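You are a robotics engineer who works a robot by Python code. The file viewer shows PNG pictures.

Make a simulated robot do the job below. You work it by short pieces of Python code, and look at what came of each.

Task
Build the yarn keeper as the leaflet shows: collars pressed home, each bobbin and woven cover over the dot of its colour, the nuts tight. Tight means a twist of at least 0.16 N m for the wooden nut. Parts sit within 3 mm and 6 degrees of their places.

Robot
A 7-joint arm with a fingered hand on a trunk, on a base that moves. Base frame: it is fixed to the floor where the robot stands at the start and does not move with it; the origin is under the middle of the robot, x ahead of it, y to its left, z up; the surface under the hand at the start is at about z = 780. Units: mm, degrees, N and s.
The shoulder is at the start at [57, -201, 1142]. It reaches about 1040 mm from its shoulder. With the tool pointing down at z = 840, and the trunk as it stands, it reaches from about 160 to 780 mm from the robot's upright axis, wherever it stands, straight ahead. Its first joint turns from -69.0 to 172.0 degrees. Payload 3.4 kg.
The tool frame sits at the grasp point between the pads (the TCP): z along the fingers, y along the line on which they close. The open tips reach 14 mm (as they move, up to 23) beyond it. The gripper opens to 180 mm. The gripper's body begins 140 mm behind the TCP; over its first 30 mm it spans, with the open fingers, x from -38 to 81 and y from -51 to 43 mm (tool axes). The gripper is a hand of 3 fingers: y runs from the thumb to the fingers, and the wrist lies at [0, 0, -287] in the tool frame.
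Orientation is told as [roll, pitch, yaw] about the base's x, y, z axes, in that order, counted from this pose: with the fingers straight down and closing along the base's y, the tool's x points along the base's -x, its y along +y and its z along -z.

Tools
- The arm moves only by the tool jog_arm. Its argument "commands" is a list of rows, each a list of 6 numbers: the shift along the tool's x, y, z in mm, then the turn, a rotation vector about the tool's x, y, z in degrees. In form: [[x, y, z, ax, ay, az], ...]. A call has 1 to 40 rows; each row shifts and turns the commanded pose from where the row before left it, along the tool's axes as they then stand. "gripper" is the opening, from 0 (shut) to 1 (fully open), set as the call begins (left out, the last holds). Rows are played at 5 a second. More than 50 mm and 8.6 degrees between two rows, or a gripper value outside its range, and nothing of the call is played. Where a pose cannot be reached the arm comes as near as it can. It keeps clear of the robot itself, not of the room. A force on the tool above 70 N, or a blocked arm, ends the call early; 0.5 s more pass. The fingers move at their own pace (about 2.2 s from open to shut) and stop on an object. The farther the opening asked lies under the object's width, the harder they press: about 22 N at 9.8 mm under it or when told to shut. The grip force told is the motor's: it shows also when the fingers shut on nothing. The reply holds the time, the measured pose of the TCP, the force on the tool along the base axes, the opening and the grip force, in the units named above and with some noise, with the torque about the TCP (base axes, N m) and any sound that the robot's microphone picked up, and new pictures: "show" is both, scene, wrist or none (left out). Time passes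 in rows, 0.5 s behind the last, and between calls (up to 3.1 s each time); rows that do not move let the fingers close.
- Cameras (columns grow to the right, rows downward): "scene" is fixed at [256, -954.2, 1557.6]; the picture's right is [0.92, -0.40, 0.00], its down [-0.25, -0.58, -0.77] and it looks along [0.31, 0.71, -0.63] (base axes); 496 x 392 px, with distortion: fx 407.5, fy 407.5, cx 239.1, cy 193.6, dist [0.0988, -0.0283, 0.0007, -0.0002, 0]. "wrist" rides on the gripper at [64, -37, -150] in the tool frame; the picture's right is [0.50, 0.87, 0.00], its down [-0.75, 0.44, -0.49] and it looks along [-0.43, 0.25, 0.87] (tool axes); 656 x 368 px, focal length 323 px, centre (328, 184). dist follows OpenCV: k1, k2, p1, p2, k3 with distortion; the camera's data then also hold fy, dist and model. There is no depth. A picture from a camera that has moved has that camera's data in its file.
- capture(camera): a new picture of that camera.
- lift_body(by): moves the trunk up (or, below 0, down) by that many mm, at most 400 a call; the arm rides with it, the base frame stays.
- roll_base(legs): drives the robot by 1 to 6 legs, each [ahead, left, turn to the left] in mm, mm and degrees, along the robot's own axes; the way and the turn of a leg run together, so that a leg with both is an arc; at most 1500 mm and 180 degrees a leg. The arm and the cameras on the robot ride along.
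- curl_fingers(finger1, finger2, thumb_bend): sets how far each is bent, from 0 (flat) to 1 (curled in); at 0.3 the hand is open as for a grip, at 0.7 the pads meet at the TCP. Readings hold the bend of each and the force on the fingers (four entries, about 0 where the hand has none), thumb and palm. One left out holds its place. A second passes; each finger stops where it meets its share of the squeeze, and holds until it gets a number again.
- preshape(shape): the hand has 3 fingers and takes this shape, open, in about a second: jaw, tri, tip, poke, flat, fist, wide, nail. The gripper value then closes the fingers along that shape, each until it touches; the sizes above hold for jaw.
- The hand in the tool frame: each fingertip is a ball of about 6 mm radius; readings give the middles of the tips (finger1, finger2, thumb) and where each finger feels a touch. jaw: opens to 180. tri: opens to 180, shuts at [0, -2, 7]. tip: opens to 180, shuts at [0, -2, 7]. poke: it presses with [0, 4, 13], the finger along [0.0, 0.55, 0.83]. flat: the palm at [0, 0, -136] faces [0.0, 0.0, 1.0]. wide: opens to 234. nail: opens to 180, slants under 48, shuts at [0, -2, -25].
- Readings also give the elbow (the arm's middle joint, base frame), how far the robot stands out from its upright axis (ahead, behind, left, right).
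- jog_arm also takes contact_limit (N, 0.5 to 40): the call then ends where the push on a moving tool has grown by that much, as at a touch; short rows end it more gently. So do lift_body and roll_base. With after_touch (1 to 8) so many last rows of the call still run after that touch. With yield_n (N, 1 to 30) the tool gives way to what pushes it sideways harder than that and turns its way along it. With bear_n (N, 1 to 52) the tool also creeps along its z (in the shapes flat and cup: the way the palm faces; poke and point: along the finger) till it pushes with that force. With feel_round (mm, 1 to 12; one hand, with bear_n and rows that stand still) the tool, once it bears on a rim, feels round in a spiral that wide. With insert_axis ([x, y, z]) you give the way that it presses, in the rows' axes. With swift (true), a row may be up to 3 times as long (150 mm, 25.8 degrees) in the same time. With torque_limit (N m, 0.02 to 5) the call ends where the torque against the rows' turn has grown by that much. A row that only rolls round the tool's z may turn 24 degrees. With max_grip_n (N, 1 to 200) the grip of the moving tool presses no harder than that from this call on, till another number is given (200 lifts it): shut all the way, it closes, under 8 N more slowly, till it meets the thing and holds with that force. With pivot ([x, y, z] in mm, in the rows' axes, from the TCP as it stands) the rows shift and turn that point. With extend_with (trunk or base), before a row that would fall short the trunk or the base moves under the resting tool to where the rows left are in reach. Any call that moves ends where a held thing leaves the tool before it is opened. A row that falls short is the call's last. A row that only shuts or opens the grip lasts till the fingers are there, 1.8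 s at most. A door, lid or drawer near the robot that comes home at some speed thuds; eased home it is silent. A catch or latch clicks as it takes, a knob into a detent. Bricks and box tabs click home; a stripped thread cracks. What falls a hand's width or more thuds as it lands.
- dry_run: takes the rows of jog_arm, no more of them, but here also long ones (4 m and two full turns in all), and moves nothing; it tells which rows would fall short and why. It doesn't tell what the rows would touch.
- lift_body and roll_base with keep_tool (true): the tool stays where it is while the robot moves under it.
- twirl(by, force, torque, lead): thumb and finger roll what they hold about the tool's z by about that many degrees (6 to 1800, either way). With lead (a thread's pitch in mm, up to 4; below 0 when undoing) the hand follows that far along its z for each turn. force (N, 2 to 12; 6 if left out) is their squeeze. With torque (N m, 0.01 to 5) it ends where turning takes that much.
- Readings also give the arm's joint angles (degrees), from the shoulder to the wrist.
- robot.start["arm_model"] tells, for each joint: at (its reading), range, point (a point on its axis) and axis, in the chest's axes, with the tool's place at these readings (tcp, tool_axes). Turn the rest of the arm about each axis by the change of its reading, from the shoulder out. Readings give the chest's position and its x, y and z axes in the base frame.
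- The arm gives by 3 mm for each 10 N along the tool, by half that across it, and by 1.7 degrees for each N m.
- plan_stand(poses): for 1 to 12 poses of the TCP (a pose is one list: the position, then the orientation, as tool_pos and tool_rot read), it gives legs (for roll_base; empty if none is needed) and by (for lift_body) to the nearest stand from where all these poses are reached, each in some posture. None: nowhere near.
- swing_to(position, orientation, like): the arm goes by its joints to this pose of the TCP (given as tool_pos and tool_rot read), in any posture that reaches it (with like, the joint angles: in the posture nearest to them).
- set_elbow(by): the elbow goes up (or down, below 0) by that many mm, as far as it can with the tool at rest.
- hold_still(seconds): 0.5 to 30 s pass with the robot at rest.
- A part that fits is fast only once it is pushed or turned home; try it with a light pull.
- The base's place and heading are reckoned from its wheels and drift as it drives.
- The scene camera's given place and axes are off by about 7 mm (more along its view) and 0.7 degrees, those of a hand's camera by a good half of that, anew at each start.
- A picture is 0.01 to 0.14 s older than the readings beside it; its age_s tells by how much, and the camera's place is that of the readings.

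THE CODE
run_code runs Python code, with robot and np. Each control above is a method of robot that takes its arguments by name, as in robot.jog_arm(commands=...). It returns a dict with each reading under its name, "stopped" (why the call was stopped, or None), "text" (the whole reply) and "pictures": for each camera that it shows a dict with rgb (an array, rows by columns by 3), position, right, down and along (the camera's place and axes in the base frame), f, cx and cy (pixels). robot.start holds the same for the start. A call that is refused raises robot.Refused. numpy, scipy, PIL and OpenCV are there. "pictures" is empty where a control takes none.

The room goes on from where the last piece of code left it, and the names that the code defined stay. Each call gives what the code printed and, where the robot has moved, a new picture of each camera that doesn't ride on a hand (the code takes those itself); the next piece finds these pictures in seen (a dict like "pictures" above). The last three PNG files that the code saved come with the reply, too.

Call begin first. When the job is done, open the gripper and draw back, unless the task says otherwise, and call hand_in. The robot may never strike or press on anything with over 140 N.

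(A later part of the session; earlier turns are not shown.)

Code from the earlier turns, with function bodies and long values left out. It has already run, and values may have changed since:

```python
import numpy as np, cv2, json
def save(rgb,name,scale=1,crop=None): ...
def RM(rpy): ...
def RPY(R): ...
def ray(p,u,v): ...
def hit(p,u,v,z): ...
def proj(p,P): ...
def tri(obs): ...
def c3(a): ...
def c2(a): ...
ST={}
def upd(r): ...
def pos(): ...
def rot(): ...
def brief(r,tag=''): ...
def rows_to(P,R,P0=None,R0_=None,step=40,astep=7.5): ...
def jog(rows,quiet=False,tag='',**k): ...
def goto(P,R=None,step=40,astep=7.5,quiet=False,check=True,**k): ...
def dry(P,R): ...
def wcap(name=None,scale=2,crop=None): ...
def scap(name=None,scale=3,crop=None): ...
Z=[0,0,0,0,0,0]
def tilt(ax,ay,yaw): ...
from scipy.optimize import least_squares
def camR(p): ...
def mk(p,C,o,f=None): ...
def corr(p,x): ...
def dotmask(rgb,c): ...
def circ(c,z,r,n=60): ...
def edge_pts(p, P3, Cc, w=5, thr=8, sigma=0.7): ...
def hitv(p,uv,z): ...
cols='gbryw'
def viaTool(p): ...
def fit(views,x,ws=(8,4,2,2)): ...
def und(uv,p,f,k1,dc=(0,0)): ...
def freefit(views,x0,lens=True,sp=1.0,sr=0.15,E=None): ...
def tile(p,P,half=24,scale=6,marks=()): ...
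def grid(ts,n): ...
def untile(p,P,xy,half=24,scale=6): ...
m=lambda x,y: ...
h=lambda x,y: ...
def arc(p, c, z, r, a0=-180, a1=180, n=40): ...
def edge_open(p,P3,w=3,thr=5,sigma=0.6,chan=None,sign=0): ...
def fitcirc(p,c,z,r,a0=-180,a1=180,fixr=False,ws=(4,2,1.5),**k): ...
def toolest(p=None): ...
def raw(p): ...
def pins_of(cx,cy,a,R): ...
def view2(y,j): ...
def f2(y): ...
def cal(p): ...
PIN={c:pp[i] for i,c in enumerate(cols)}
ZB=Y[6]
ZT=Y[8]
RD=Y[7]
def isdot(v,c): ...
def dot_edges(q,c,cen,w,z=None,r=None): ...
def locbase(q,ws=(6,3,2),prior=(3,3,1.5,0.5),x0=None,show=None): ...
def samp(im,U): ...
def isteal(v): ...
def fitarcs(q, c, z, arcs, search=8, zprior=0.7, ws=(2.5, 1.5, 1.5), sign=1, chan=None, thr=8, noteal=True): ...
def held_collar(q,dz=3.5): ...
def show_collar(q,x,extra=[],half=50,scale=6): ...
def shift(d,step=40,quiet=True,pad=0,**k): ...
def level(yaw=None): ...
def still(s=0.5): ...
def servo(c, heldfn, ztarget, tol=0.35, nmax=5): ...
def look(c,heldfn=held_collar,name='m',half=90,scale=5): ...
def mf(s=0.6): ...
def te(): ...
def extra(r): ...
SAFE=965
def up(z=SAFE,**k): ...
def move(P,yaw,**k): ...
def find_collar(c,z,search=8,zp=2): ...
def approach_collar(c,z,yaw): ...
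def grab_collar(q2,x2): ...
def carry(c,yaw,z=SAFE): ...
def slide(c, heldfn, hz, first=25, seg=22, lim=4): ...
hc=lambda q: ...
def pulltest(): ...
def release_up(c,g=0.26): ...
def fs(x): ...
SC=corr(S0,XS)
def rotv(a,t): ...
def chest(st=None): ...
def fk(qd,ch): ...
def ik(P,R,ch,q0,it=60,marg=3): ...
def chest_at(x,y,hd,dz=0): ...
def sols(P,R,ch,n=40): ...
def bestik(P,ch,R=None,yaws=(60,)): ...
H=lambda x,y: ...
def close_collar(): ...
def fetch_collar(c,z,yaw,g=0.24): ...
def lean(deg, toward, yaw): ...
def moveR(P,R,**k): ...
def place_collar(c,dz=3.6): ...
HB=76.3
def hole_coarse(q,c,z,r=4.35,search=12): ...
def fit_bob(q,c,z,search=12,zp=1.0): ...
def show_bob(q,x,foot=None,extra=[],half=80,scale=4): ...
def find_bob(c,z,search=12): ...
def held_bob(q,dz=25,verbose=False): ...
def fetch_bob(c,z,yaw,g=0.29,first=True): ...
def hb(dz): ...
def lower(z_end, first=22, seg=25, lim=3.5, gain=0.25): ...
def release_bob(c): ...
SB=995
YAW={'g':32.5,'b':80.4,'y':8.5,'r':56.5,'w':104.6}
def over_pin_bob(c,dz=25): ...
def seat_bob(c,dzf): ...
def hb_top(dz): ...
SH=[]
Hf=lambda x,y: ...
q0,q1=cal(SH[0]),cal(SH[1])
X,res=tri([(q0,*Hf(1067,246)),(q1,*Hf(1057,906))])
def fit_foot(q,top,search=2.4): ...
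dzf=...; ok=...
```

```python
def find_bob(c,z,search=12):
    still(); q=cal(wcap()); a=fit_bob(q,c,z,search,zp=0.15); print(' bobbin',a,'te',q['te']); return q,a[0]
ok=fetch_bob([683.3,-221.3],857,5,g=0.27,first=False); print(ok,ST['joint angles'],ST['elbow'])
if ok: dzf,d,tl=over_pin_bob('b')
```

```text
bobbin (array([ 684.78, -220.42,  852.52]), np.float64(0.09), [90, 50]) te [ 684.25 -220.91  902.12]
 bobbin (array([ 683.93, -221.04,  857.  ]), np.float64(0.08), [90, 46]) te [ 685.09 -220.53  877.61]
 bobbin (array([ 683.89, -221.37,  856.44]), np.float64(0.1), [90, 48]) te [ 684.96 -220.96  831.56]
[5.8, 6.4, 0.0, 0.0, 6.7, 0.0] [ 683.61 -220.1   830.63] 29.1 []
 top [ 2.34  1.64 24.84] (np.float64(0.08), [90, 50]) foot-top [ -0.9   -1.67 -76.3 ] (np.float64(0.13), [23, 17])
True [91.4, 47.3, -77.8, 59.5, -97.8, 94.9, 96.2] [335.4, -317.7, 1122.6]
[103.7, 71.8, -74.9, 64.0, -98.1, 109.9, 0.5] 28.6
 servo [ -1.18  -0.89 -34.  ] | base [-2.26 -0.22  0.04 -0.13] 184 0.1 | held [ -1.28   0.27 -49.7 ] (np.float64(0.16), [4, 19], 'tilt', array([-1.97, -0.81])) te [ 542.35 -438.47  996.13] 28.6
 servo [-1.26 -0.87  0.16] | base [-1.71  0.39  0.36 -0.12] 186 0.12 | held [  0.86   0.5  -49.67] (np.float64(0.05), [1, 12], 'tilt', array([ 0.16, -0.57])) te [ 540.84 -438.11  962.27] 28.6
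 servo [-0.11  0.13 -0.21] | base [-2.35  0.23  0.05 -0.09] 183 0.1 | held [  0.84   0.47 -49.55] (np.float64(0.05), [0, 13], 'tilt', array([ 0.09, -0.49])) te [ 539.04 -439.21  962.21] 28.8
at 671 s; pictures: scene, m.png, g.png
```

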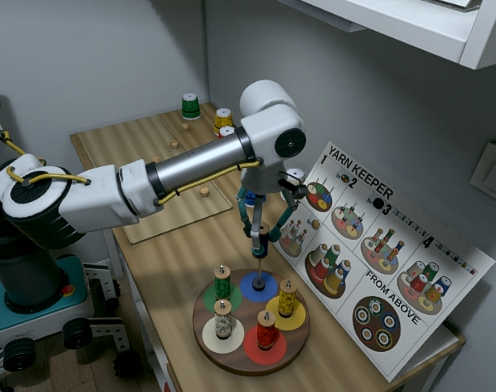

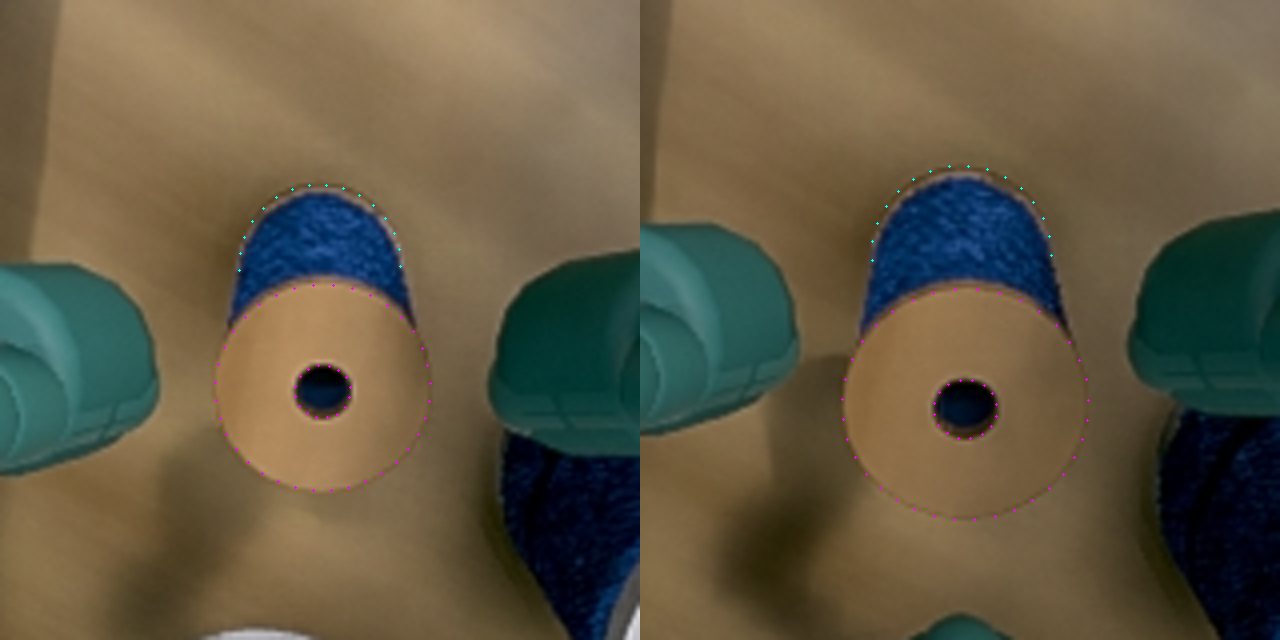

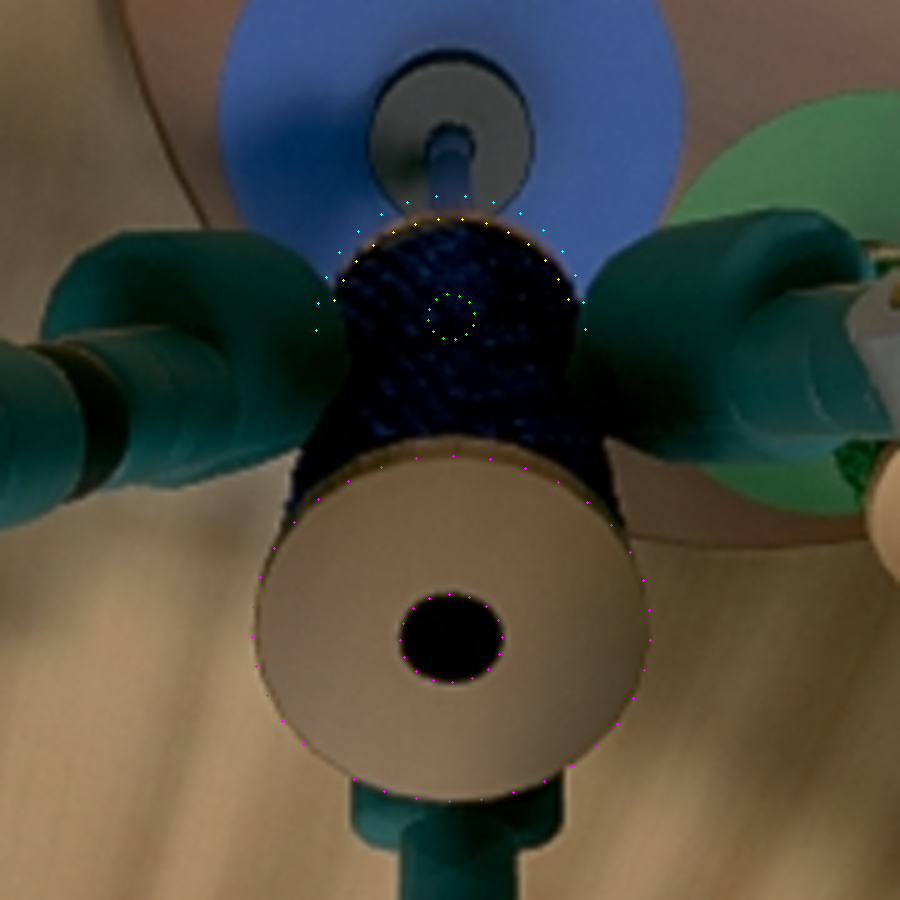

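```python
def fit_foot(q,top,search=3.2):
    return fitarcs(q,top,top[2]-HB,[(0,16.9,128,232,1)],search=search,zprior=0.02,ws=(1.5,1.2),thr=5,noteal=False,chan=[-.7,0,.7])
fn=hb(26); q,a,pc,d=servo('b',fn,5,tol=0.45); dzf=q['te'][2]-a[0][2]
im=show_bob(q,fn.t[0],fn.f[0],[(circ(pc['b'],ZT,3,12),(0,255,0))],half=90,scale=7)
save((255*(im/255.)**0.6).astype(np.uint8),'g.png')
```

```text
servo [ 0.76 -1.92 -0.63] | base [-2.34  0.22  0.07 -0.09] 184 0.09 | held [ -0.02   2.55 -49.12] (np.float64(0.06), [26], 'tilt', array([-1.16,  1.65])) te [ 539.03 -439.26  962.21] 29.2
 servo [-0.52  0.39  0.09] | base [-2.06  0.15  0.15 -0.14] 189 0.11 | held [  0.41   2.51 -49.09] (np.float64(0.11), [26], 'tilt', array([-0.31,  2.44])) te [ 540.22 -441.63  961.55] 28.5
 servo [-0.28 -0.07 -0.04] | base [-2.04  0.21  0.19 -0.14] 189 0.1 | held [  0.43   2.54 -49.12] (np.float64(0.1), [26], 'tilt', array([-0.28,  2.45])) te [ 539.98 -441.13  961.75] 28.5
at 673 s; pictures: scene, g.png
```

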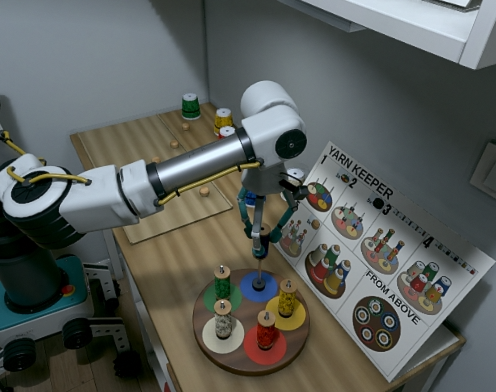

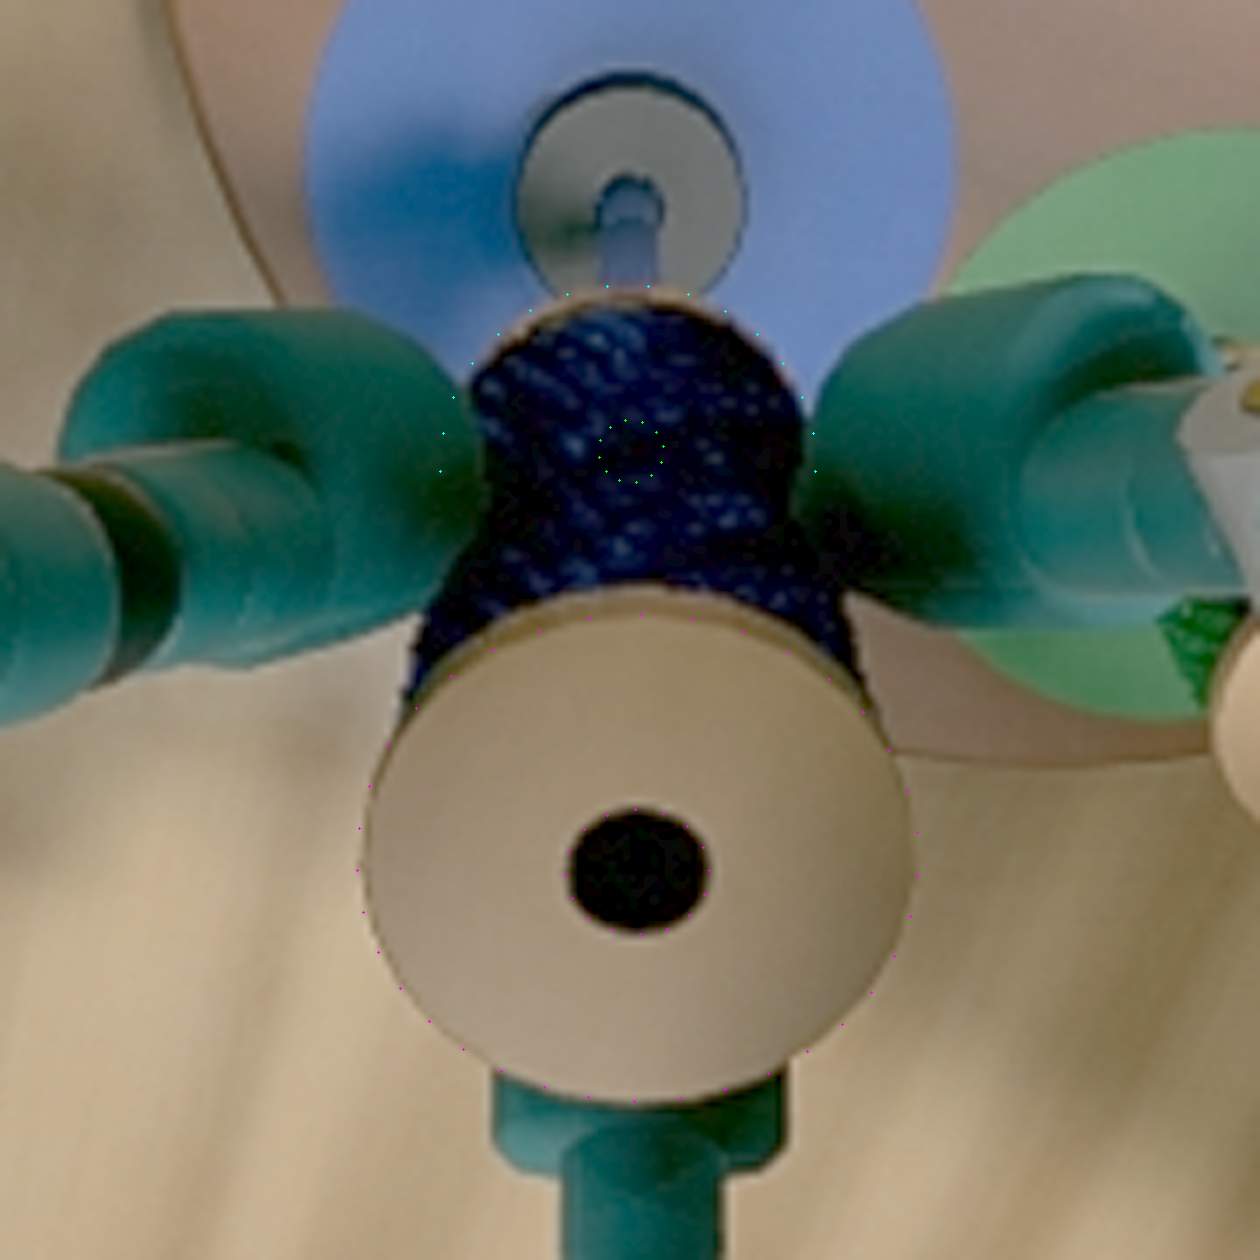

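```python
def plumb(top,foot,frac=1.0):
    ax=(top-foot)/np.linalg.norm(top-foot); rv=np.cross(ax,[0,0,1]); rv=np.degrees(rv)*frac
    v=rot().T@rv; jog([[0,0,0]+[float(u) for u in v]],quiet=True); print(' plumb',rv)
shift([0,0,3]); plumb(fn.t[0],fn.f[0],0.8)
q,a,pc,d=servo('b',fn,5,tol=0.45); dzf=q['te'][2]-a[0][2]
if np.linalg.norm(d[:2])<0.8: print(seat_bob('b',dzf+1))
```

```text
plumb [-1.47 -0.17  0.  ]
 servo [ 0.13  1.25 -1.88] | base [-2.1  -0.38  0.44 -0.14] 205 0.1 | held [  0.07   1.28 -50.03] (np.float64(0.09), [26], 'tilt', array([-0.57, -0.54])) te [ 539.87 -441.78  964.74] 28.5
 servo [ 0.36 -0.34 -0.6 ] | base [-1.74 -0.52  1.1  -0.04] 198 0.1 | held [ -0.27   0.91 -50.01] (np.float64(0.09), [26], 'tilt', array([-0.99, -0.66])) te [ 540.24 -439.91  964.11] 27.6
 servo [0.08 0.8  0.74] | base [-1.79  0.47  0.17 -0.21] 200 0.1 | held [ -0.22   0.71 -50.4 ] (np.float64(0.08), [26], 'tilt', array([ 0.2 , -1.48])) te [ 540.59 -439.98  962.22] 28.6
 servo [ 0.52  0.12 -0.59] | base [-2.1  -0.15  0.91 -0.09] 199 0.1 | held [ -0.42   0.88 -50.34] (np.float64(0.08), [26], 'tilt', array([-0.58, -1.56])) te [ 539.91 -439.99  964.23] 28.2
 servo [-0.17  0.26 -0.08] | base [-2.68  0.62  1.19 -0.07] 196 0.1 | held [ -0.46   0.7  -50.14] (np.float64(0.05), [26], 'tilt', array([-0.7 , -1.19])) te [ 540.05 -439.17  963.81] 28.2
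 F [-0.28  0.12 -0.28] [ 540.32 -440.77  940.79] []
 F [0.11 0.21 0.02] [ 541.86 -440.39  915.11] []
 F [-0.02 -0.36  0.  ] [ 540.86 -440.59  890.2 ] []
 F [-0.5  -0.66  0.29] [ 541.55 -439.99  869.58] []
 t 691.8 pos [540.7, -440.4, 866.8] rot [-0.1, 1.4, 80.4] F [-0.7, -0.7, 0.7] T [0.03, 0.0, -0.01] open 29.3 gf 9.6 | stop: stopped in row 7: the force on the tool changed by as much as was asked; the commanded pose now lies on the row's line, as far along as the tool got
 seat [ 541.01 -440.45  866.15] expected 865.9642528562521 ["stopped in row 7: the force on the tool changed by as much as was asked; the commanded pose now lies on the row's line, as far along as the tool got"]
 released [] [] [ 541.8 -439.7  965. ]
True
at 696 s; pictures: scene, a.png
```

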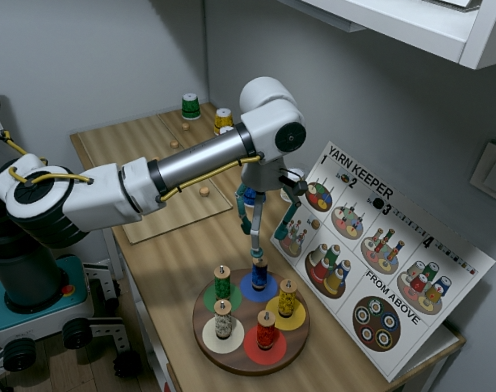

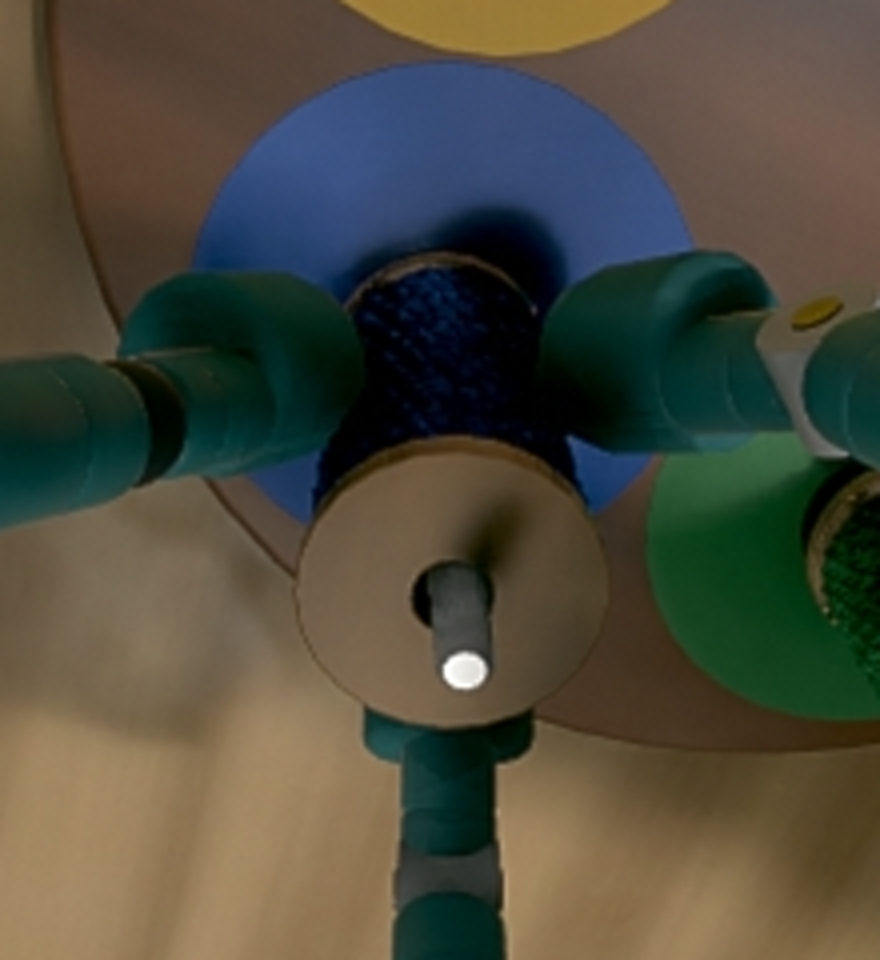

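```python
move([600,-250,SAFE],40,gripper=0.6)
VC=[]
for P,yaw in [([672,-135,915],60),([672,-135,915],-20),([600,-150,915],-20),([640,-100,925],130)]:
    move(P,yaw,step=25); still(0.6); VC.append(wcap())
save(grid([tile(cal(p),[672.5,-135.5,825],95,4,[(circ([672.5,-135.5],863,26,30),(255,0,255)),(circ([672.5,-135.5],781,35,30),(0,255,255))]) for p in VC],2),'m.png'); save(VC[1]['rgb'],'a.png',2)
```

```text
at 710 s; pictures: scene, m.png, a.png
```

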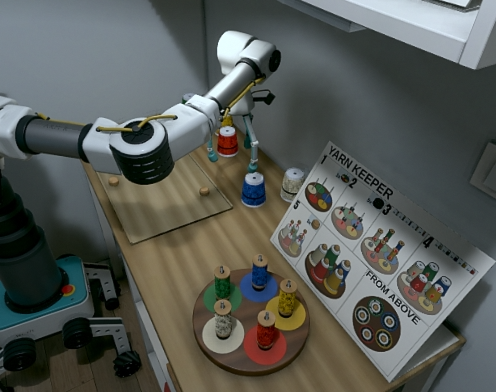

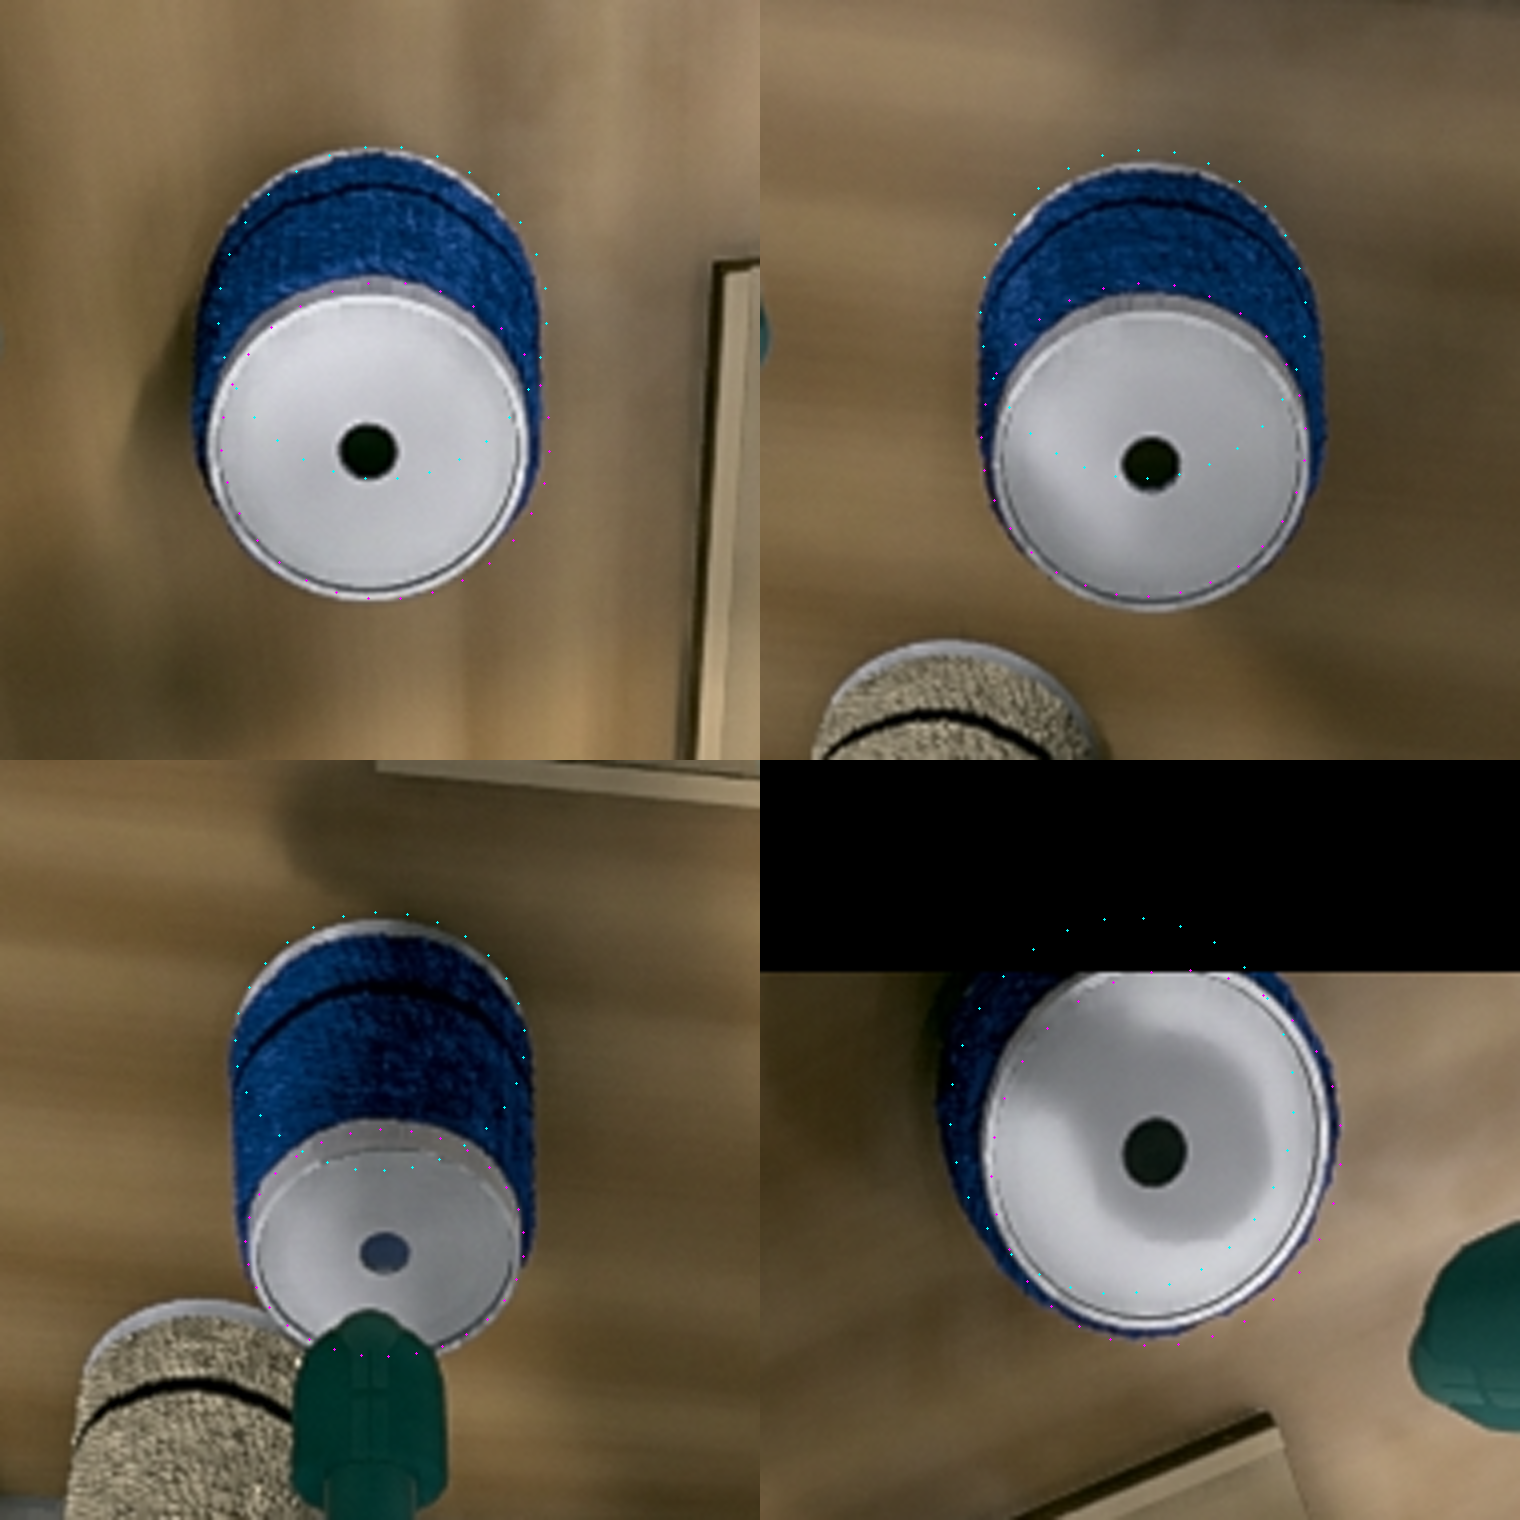

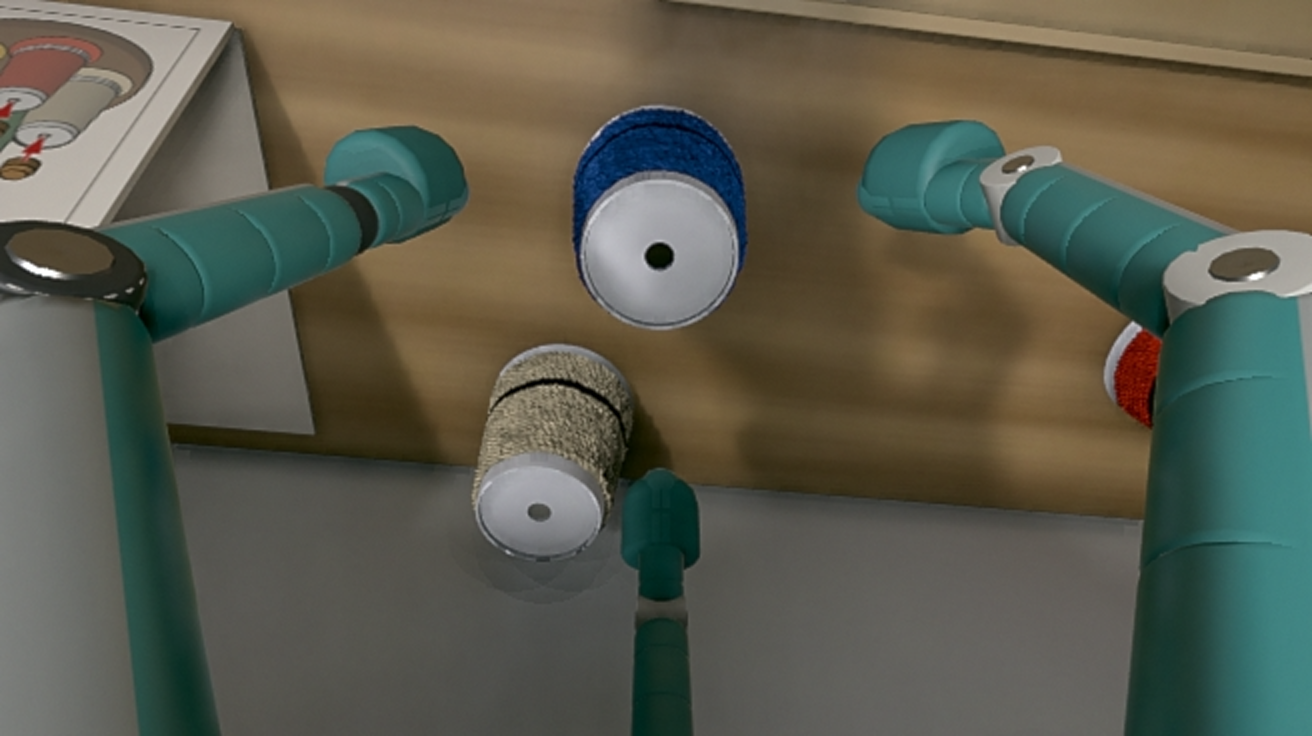

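```python
X,res=tri([(cal(p),*untile(cal(p),[672.5,-135.5,825],xy,95,4)) for p,xy in zip(VC,[(368,452),(1151,464),(384,1253),(1155,1153)])]); print(X,res)
for p in VC:
    q=cal(p); print(fitcirc(q,X,X[2]+1,25.3,-75,75,ws=(3,2,1.5),sign=-1),fitcirc(q,X,X[2],4.7,ws=(1.5,1.5),sign=1),fitcirc(q,X,781,35,125,235,ws=(2.5,1.5),sign=-1,chan=[0,0,1]))
q=cal(VC[1]); print(hit(q,*H(539,512),X[2]), hit(q,*H(700,486),780),hit(q,*H(300,455),780))
```

```text
[ 675.18 -134.55  861.05] [array([0.1, 0. ]), array([-1.2, -0.6]), array([0.7, 0.4]), array([-0.5, -0.1])]
(array([ 675.31, -134.1 ,   25.39]), np.float64(0.05), 40) (array([ 675.27, -134.63,    4.6 ]), np.float64(0.04), 40) (array([ 675.35, -132.69,   37.67]), np.float64(0.08), 40)
(array([ 676.26, -133.53,   25.47]), np.float64(0.05), 40) (array([ 675.53, -133.75,    4.64]), np.float64(0.06), 40) (array([ 676.38, -133.49,   37.11]), np.float64(0.08), 40)
(array([ 669.27, -135.93,   27.71]), np.float64(0.46), 26) (array([ 674.93, -135.05,    4.74]), np.float64(0.08), 40) (array([ 675.51, -134.9 ,   36.32]), np.float64(0.06), 40)
(array([ 675.06, -134.75,   25.66]), np.float64(0.03), 40) (array([ 675.06, -134.74,    4.75]), np.float64(0.04), 40) (array([ 670.43, -150.76,   50.73]), np.float64(0.18), 15)
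[ 791.75 -162.15  861.05] [831.75 -81.13 780.  ] [ 849.13 -298.84  780.  ]
at 710 s; pictures: none, as the robot has not moved
```

```python
HC=80
CTOP=[(0,4.65,-180,180,1),(1,25.4,-80,80,-1)]
def fit_cov(q,c,z,search=12,zp=0.4):
    cc,sc=hole_coarse(q,c,z,r=4.65,search=search)
    x=fitarcs(q,cc,z,CTOP,search=0,zprior=zp,ws=(2,1.5,1.2),thr=5,noteal=False)
    return x
def fit_covfoot(q,top): return fitarcs(q,top,top[2]-HC,[(0,35.8,150,210,-1)],search=3.2,zprior=0.02,ws=(1.5,1.2),thr=5,noteal=True,chan=[.3,.3,.9])
def show_cov(q,x,extra=[],half=110,scale=4):
    f=x-[0,0,HC]
    return tile(q,(x*2+f)/3,half,scale,[(circ(x,x[2],4.65,16),(255,0,255)),(circ(x,x[2]+1,25.4,48),(255,0,255)),(arc(q,f,f[2],35.8,90,270,24),(0,255,255))]+extra)
def find_cov(c,z,search=12):
    still(); q=cal(wcap()); a=fit_cov(q,c,z,search,0.15); print(' cover',a,'te',q['te']); return q,a[0]
def fetch_cov(c,z,yaw,g=0.42,first=True,dz=14):
    if first: move([*c,SAFE],yaw,gripper=g)
    move([*c,z+50],yaw,step=25,gripper=g); level()
    q1,x1=find_cov(c,z)
    shift([*(x1[:2]-q1['te'][:2]),z+24-q1['te'][2]],step=15)
    q2,x2=find_cov(x1,z,4)
    save(grid([show_cov(q1,x1,scale=3),show_cov(q2,x2,scale=3)],2),'m.png')
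    if np.linalg.norm(x2[:2]-x1[:2])>3 or np.linalg.norm(x2[:2]-q2['te'][:2])>4: print('moved?'); return False
    r=shift([*(x2[:2]-q2['te'][:2]),z-dz-q2['te'][2]],step=5,contact_limit=2.5)
    if r['stopped']: return False
    q3,x3=find_cov(x2,z,4)
    if np.linalg.norm(x3[:2]-x2[:2])>3: print('moved?'); return False
    shift([*(x3[:2]-q3['te'][:2]),0]); t=te()
    r=jog([Z]*8,gripper=0,max_grip_n=8,quiet=True); print(ST['finger forces'],t,ST['opening'],extra(r))
    r=jog([[0,0,-6,0,0,0]]*4,quiet=True); F=mf()
    q=cal(wcap()); a=fit_cov(q,q['te'],q['te'][2]+z-t[2],8,0.7); print(' held',a[0]-q['te'],a[1:],F,ST['opening'],ST['finger forces'],extra(r)); save(show_cov(q,a[0]),'g.png'); return True
move([660,-130,925],60)
ok=fetch_cov([675.2,-134.5],861,60,first=False); print(ok,ST['joint angles'])
```

```text
cover (array([ 675.36, -135.6 ,  863.76]), np.float64(0.09), [90, 40]) te [ 674.82 -134.65  912.22]
 cover (array([ 675.79, -136.61,  863.62]), np.float64(0.05), [90, 40]) te [ 675.2  -136.32  884.89]
 cover (array([ 675.61, -135.85,  863.75]), np.float64(0.05), [90, 39]) te [ 676.39 -135.96  846.54]
[6.7, 7.3, 0.0, 0.0, 7.2, 0.1] [ 675.21 -135.54  847.6 ] 55.4 []
 held [-0.7  -0.65 16.98] (np.float64(0.09), [90, 37]) [-0.14  0.2  -0.33] 55.4 [6.8, 7.2, 0.1, 0.1, 7.3, 0.1] []
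True [89.8, 42.4, -73.8, 65.8, -100.0, 98.3, 51.4]
at 723 s; pictures: scene, m.png, g.png
```

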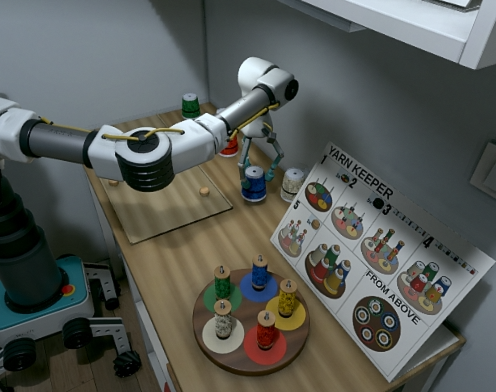

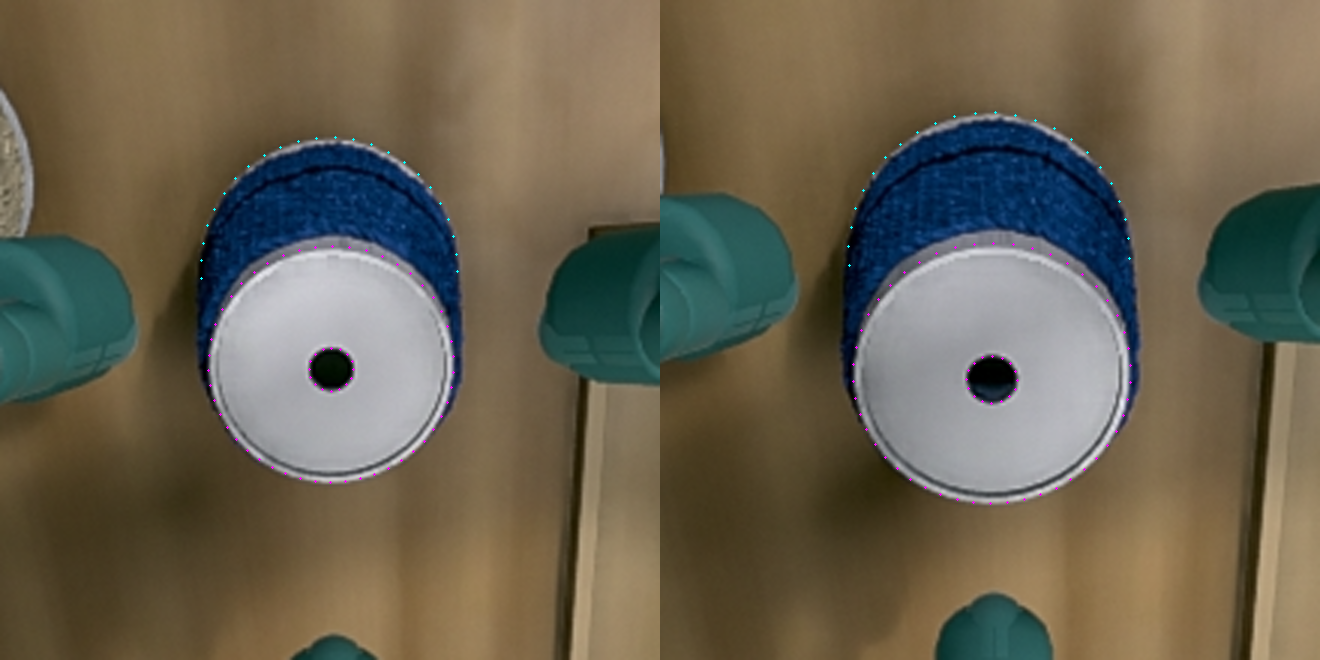

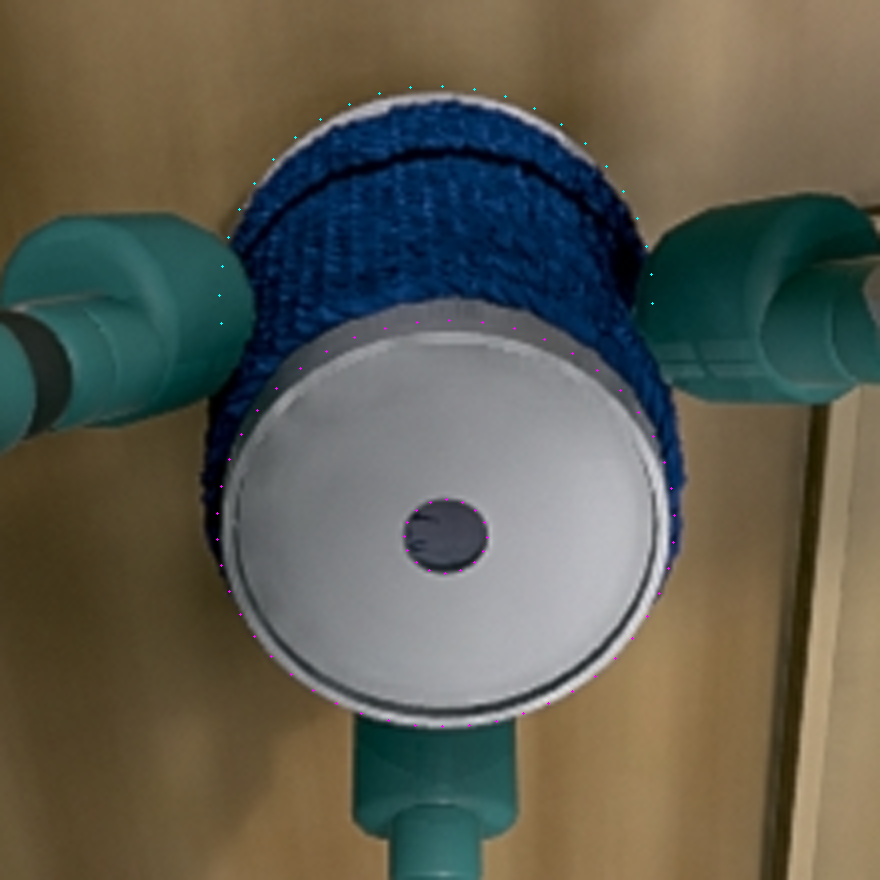

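```python
XC=X.copy(); dat=[]
for p in (VC[0],VC[1],VC[3]):
    q=cal(p); c=fitcirc(q,XC,XC[2],4.7,ws=(1.5,1.5),sign=1)[0]
    e=edge_open(q,arc(q,c,XC[2]+2.3,25.2,-100,100,60),w=2,sign=-1,sigma=0.6); dat.append((q,c,e))
s=least_squares(lambda y:np.concatenate([np.linalg.norm(hitv(q,e,XC[2]+y[0])[:,:2]-c[:2],axis=1)-y[1] for q,c,e in dat]),[2,25.2],loss='cauchy',f_scale=0.2); print(s.x,np.median(np.abs(s.fun)))
CTOP=[(0,4.65,-180,180,1),(s.x[0],s.x[1],-100,100,-1)]
for p in VC: print(fit_cov(cal(p),XC,861,4,zp=3))
q=cal(wcap()); a=fit_cov(q,q['te'],q['te'][2]+13.4,8,3); print(a[0]-q['te'],a[1:])
```

```text
[ 2.25 25.39] 0.08640935229005287
(array([ 675.29, -134.39,  860.37]), np.float64(0.05), [90, 50])
(array([ 675.27, -133.8 ,  861.92]), np.float64(0.07), [90, 50])
(array([ 674.16, -135.21,  862.12]), np.float64(0.08), [90, 37])
(array([ 675.15, -134.69,  861.36]), np.float64(0.07), [90, 50])
[-0.76  1.11 13.5 ] (np.float64(0.15), [90, 50])
at 723 s; pictures: none, as the robot has not moved
```

```python
SCV=1000
def hcov(dz):
    def fn(q): return fit_cov(q,q['te'],q['te'][2]+dz,8,0.3)
    return fn
def over_pin_cov(c,dz=14):
    up(SCV,step=25); move([520,-280,SCV],(YAW[c]+60)/2,step=30); move([*(PIN[c]+[-2,-0.3]),SCV],YAW[c],step=30); level(YAW[c]); print(ST['joint angles'],ST['opening'])
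    fn=hcov(dz); still(); q=cal(wcap()); a=fn(q); pc,x,n,res=locbase(q); ft=fit_covfoot(q,a[0]); print(' held',a[0]-q['te'],a[1:],'foot-top',ft[0]-a[0],ft[1:],'base',x,n,res)
    save(show_cov(q,a[0],half=150),'m.png')
    d=pc[c]-a[0][:2]
    if np.linalg.norm(d)>8: return None
    shift([*d,0]); r=shift([0,0,ZT+12-a[0][2]],step=6,contact_limit=3)
    if r['stopped']: return None
    q,a,pc,d=servo(c,fn,6,tol=0.5)
    save(show_cov(q,a[0],[(circ(pc[c],ZT,3,12),(0,255,0))]+[(circ(pc[k],ZB,RD,40),(255,255,255)) for k in cols],half=150),'g.png')
    return a[0][2]-q['te'][2],d
res=over_pin_cov('b',13.5); print(res)
```

```text
[104.6, 71.8, -73.8, 64.0, -99.0, 111.2, -0.2] 55.4
 held [-1.03  0.66 13.6 ] (np.float64(0.16), [90, 44]) foot-top [  0.64   0.07 -80.  ] (np.float64(0.07), [14]) base [-1.8   0.68 -0.07 -0.17] {'g': 24, 'b': 41, 'r': 14, 'y': 29, 'w': 61} 0.13
 servo [-0.81 -1.19 -6.04] | base [-1.52 -0.15 -0.31 -0.13] 138 0.11 | held [-0.74  0.82 13.35] (np.float64(0.09), [90, 46]) te [ 542.19 -438.65  905.77] 55.8
 servo [0.19 0.12 0.7 ] | base [-2.43  0.37  1.25 -0.12] 140 0.09 | held [-0.58  0.8  13.5 ] (np.float64(0.1), [87, 46]) te [ 540.11 -439.43  900.45] 55.9
(np.float64(13.499226417782893), array([0.19, 0.12, 0.7 ]))
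at 736 s; pictures: scene, m.png, g.png
```

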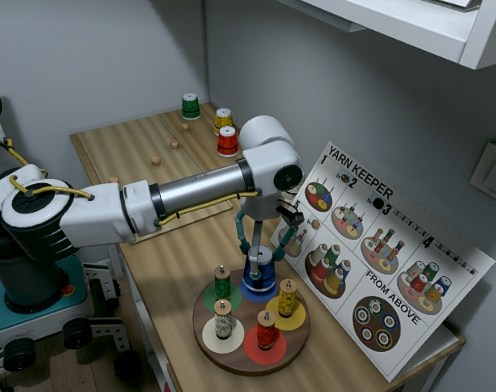

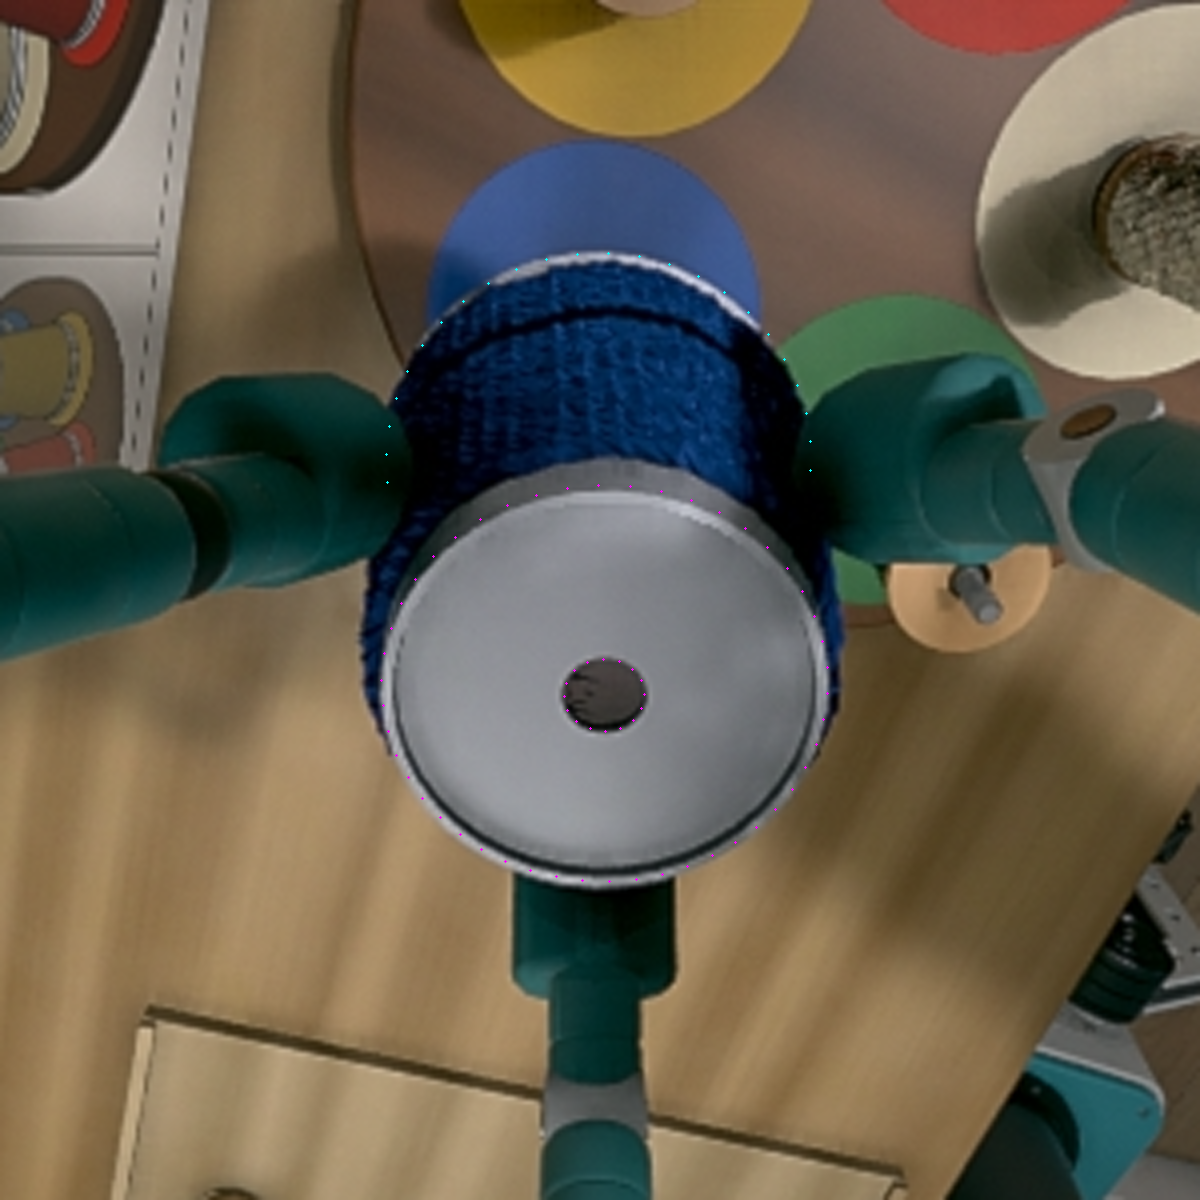

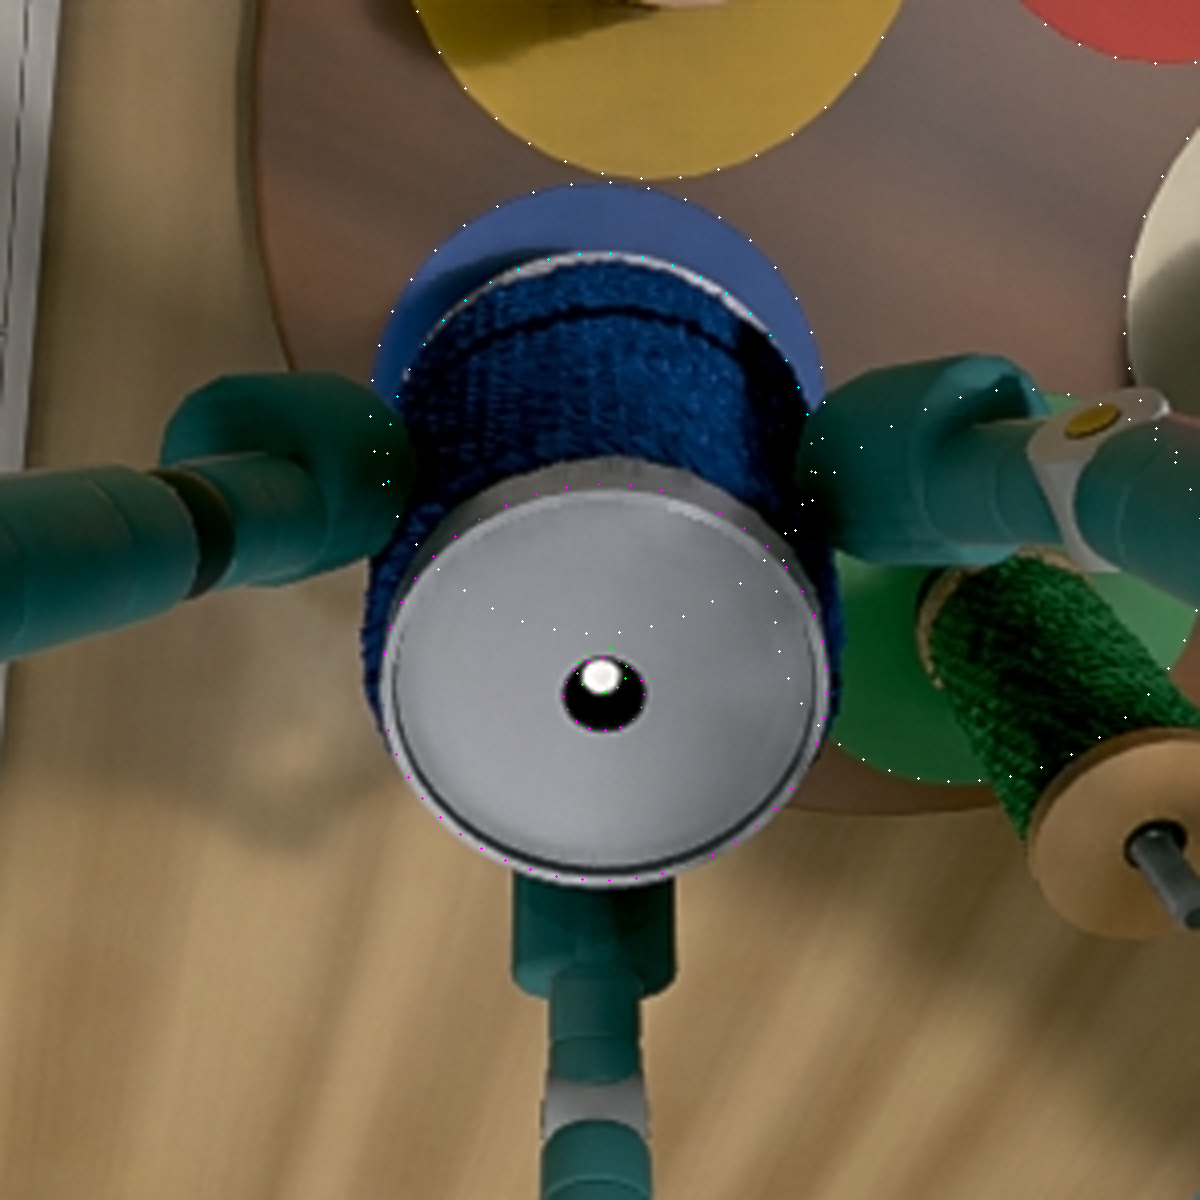

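```python
def seat_cov(c,dz):
    r=shift([0,0,-27],step=1.5,contact_limit=2.5); F=mf(); t=te(); print(' seat: top at',t[2]+dz,F,extra(r)[:1])
    wcap('a',4,(200,40,460,300))
    if r['stopped'] and t[2]+dz<896.5:
        r=jog([Z]*6,gripper=0.42,quiet=True); r2=shift([0,0,SAFE-pos()[2]],step=12); print(' released',extra(r),extra(r2),pos()); return True
    return False
print(seat_cov('b',res[0])); wcap('b')
```

```text
t 739.5 pos [541.5, -440.0, 881.6] rot [-0.3, 0.1, 80.6] F [0.1, -0.7, 0.8] T [-0.02, 0.02, 0.01] open 56.0 gf 7.6 | stop: stopped in row 15: the force on the tool changed by as much as was asked; the commanded pose now lies on the row's line, as far along as the tool got
 seat: top at 894.4549606304195 [-0.02 -0.05  1.43] ["stopped in row 15: the force on the tool changed by as much as was asked; the commanded pose now lies on the row's line, as far along as the tool got"]
 released [] [] [ 541.  -440.4  965.5]
True
at 744 s; pictures: scene, a.png, b.png
```

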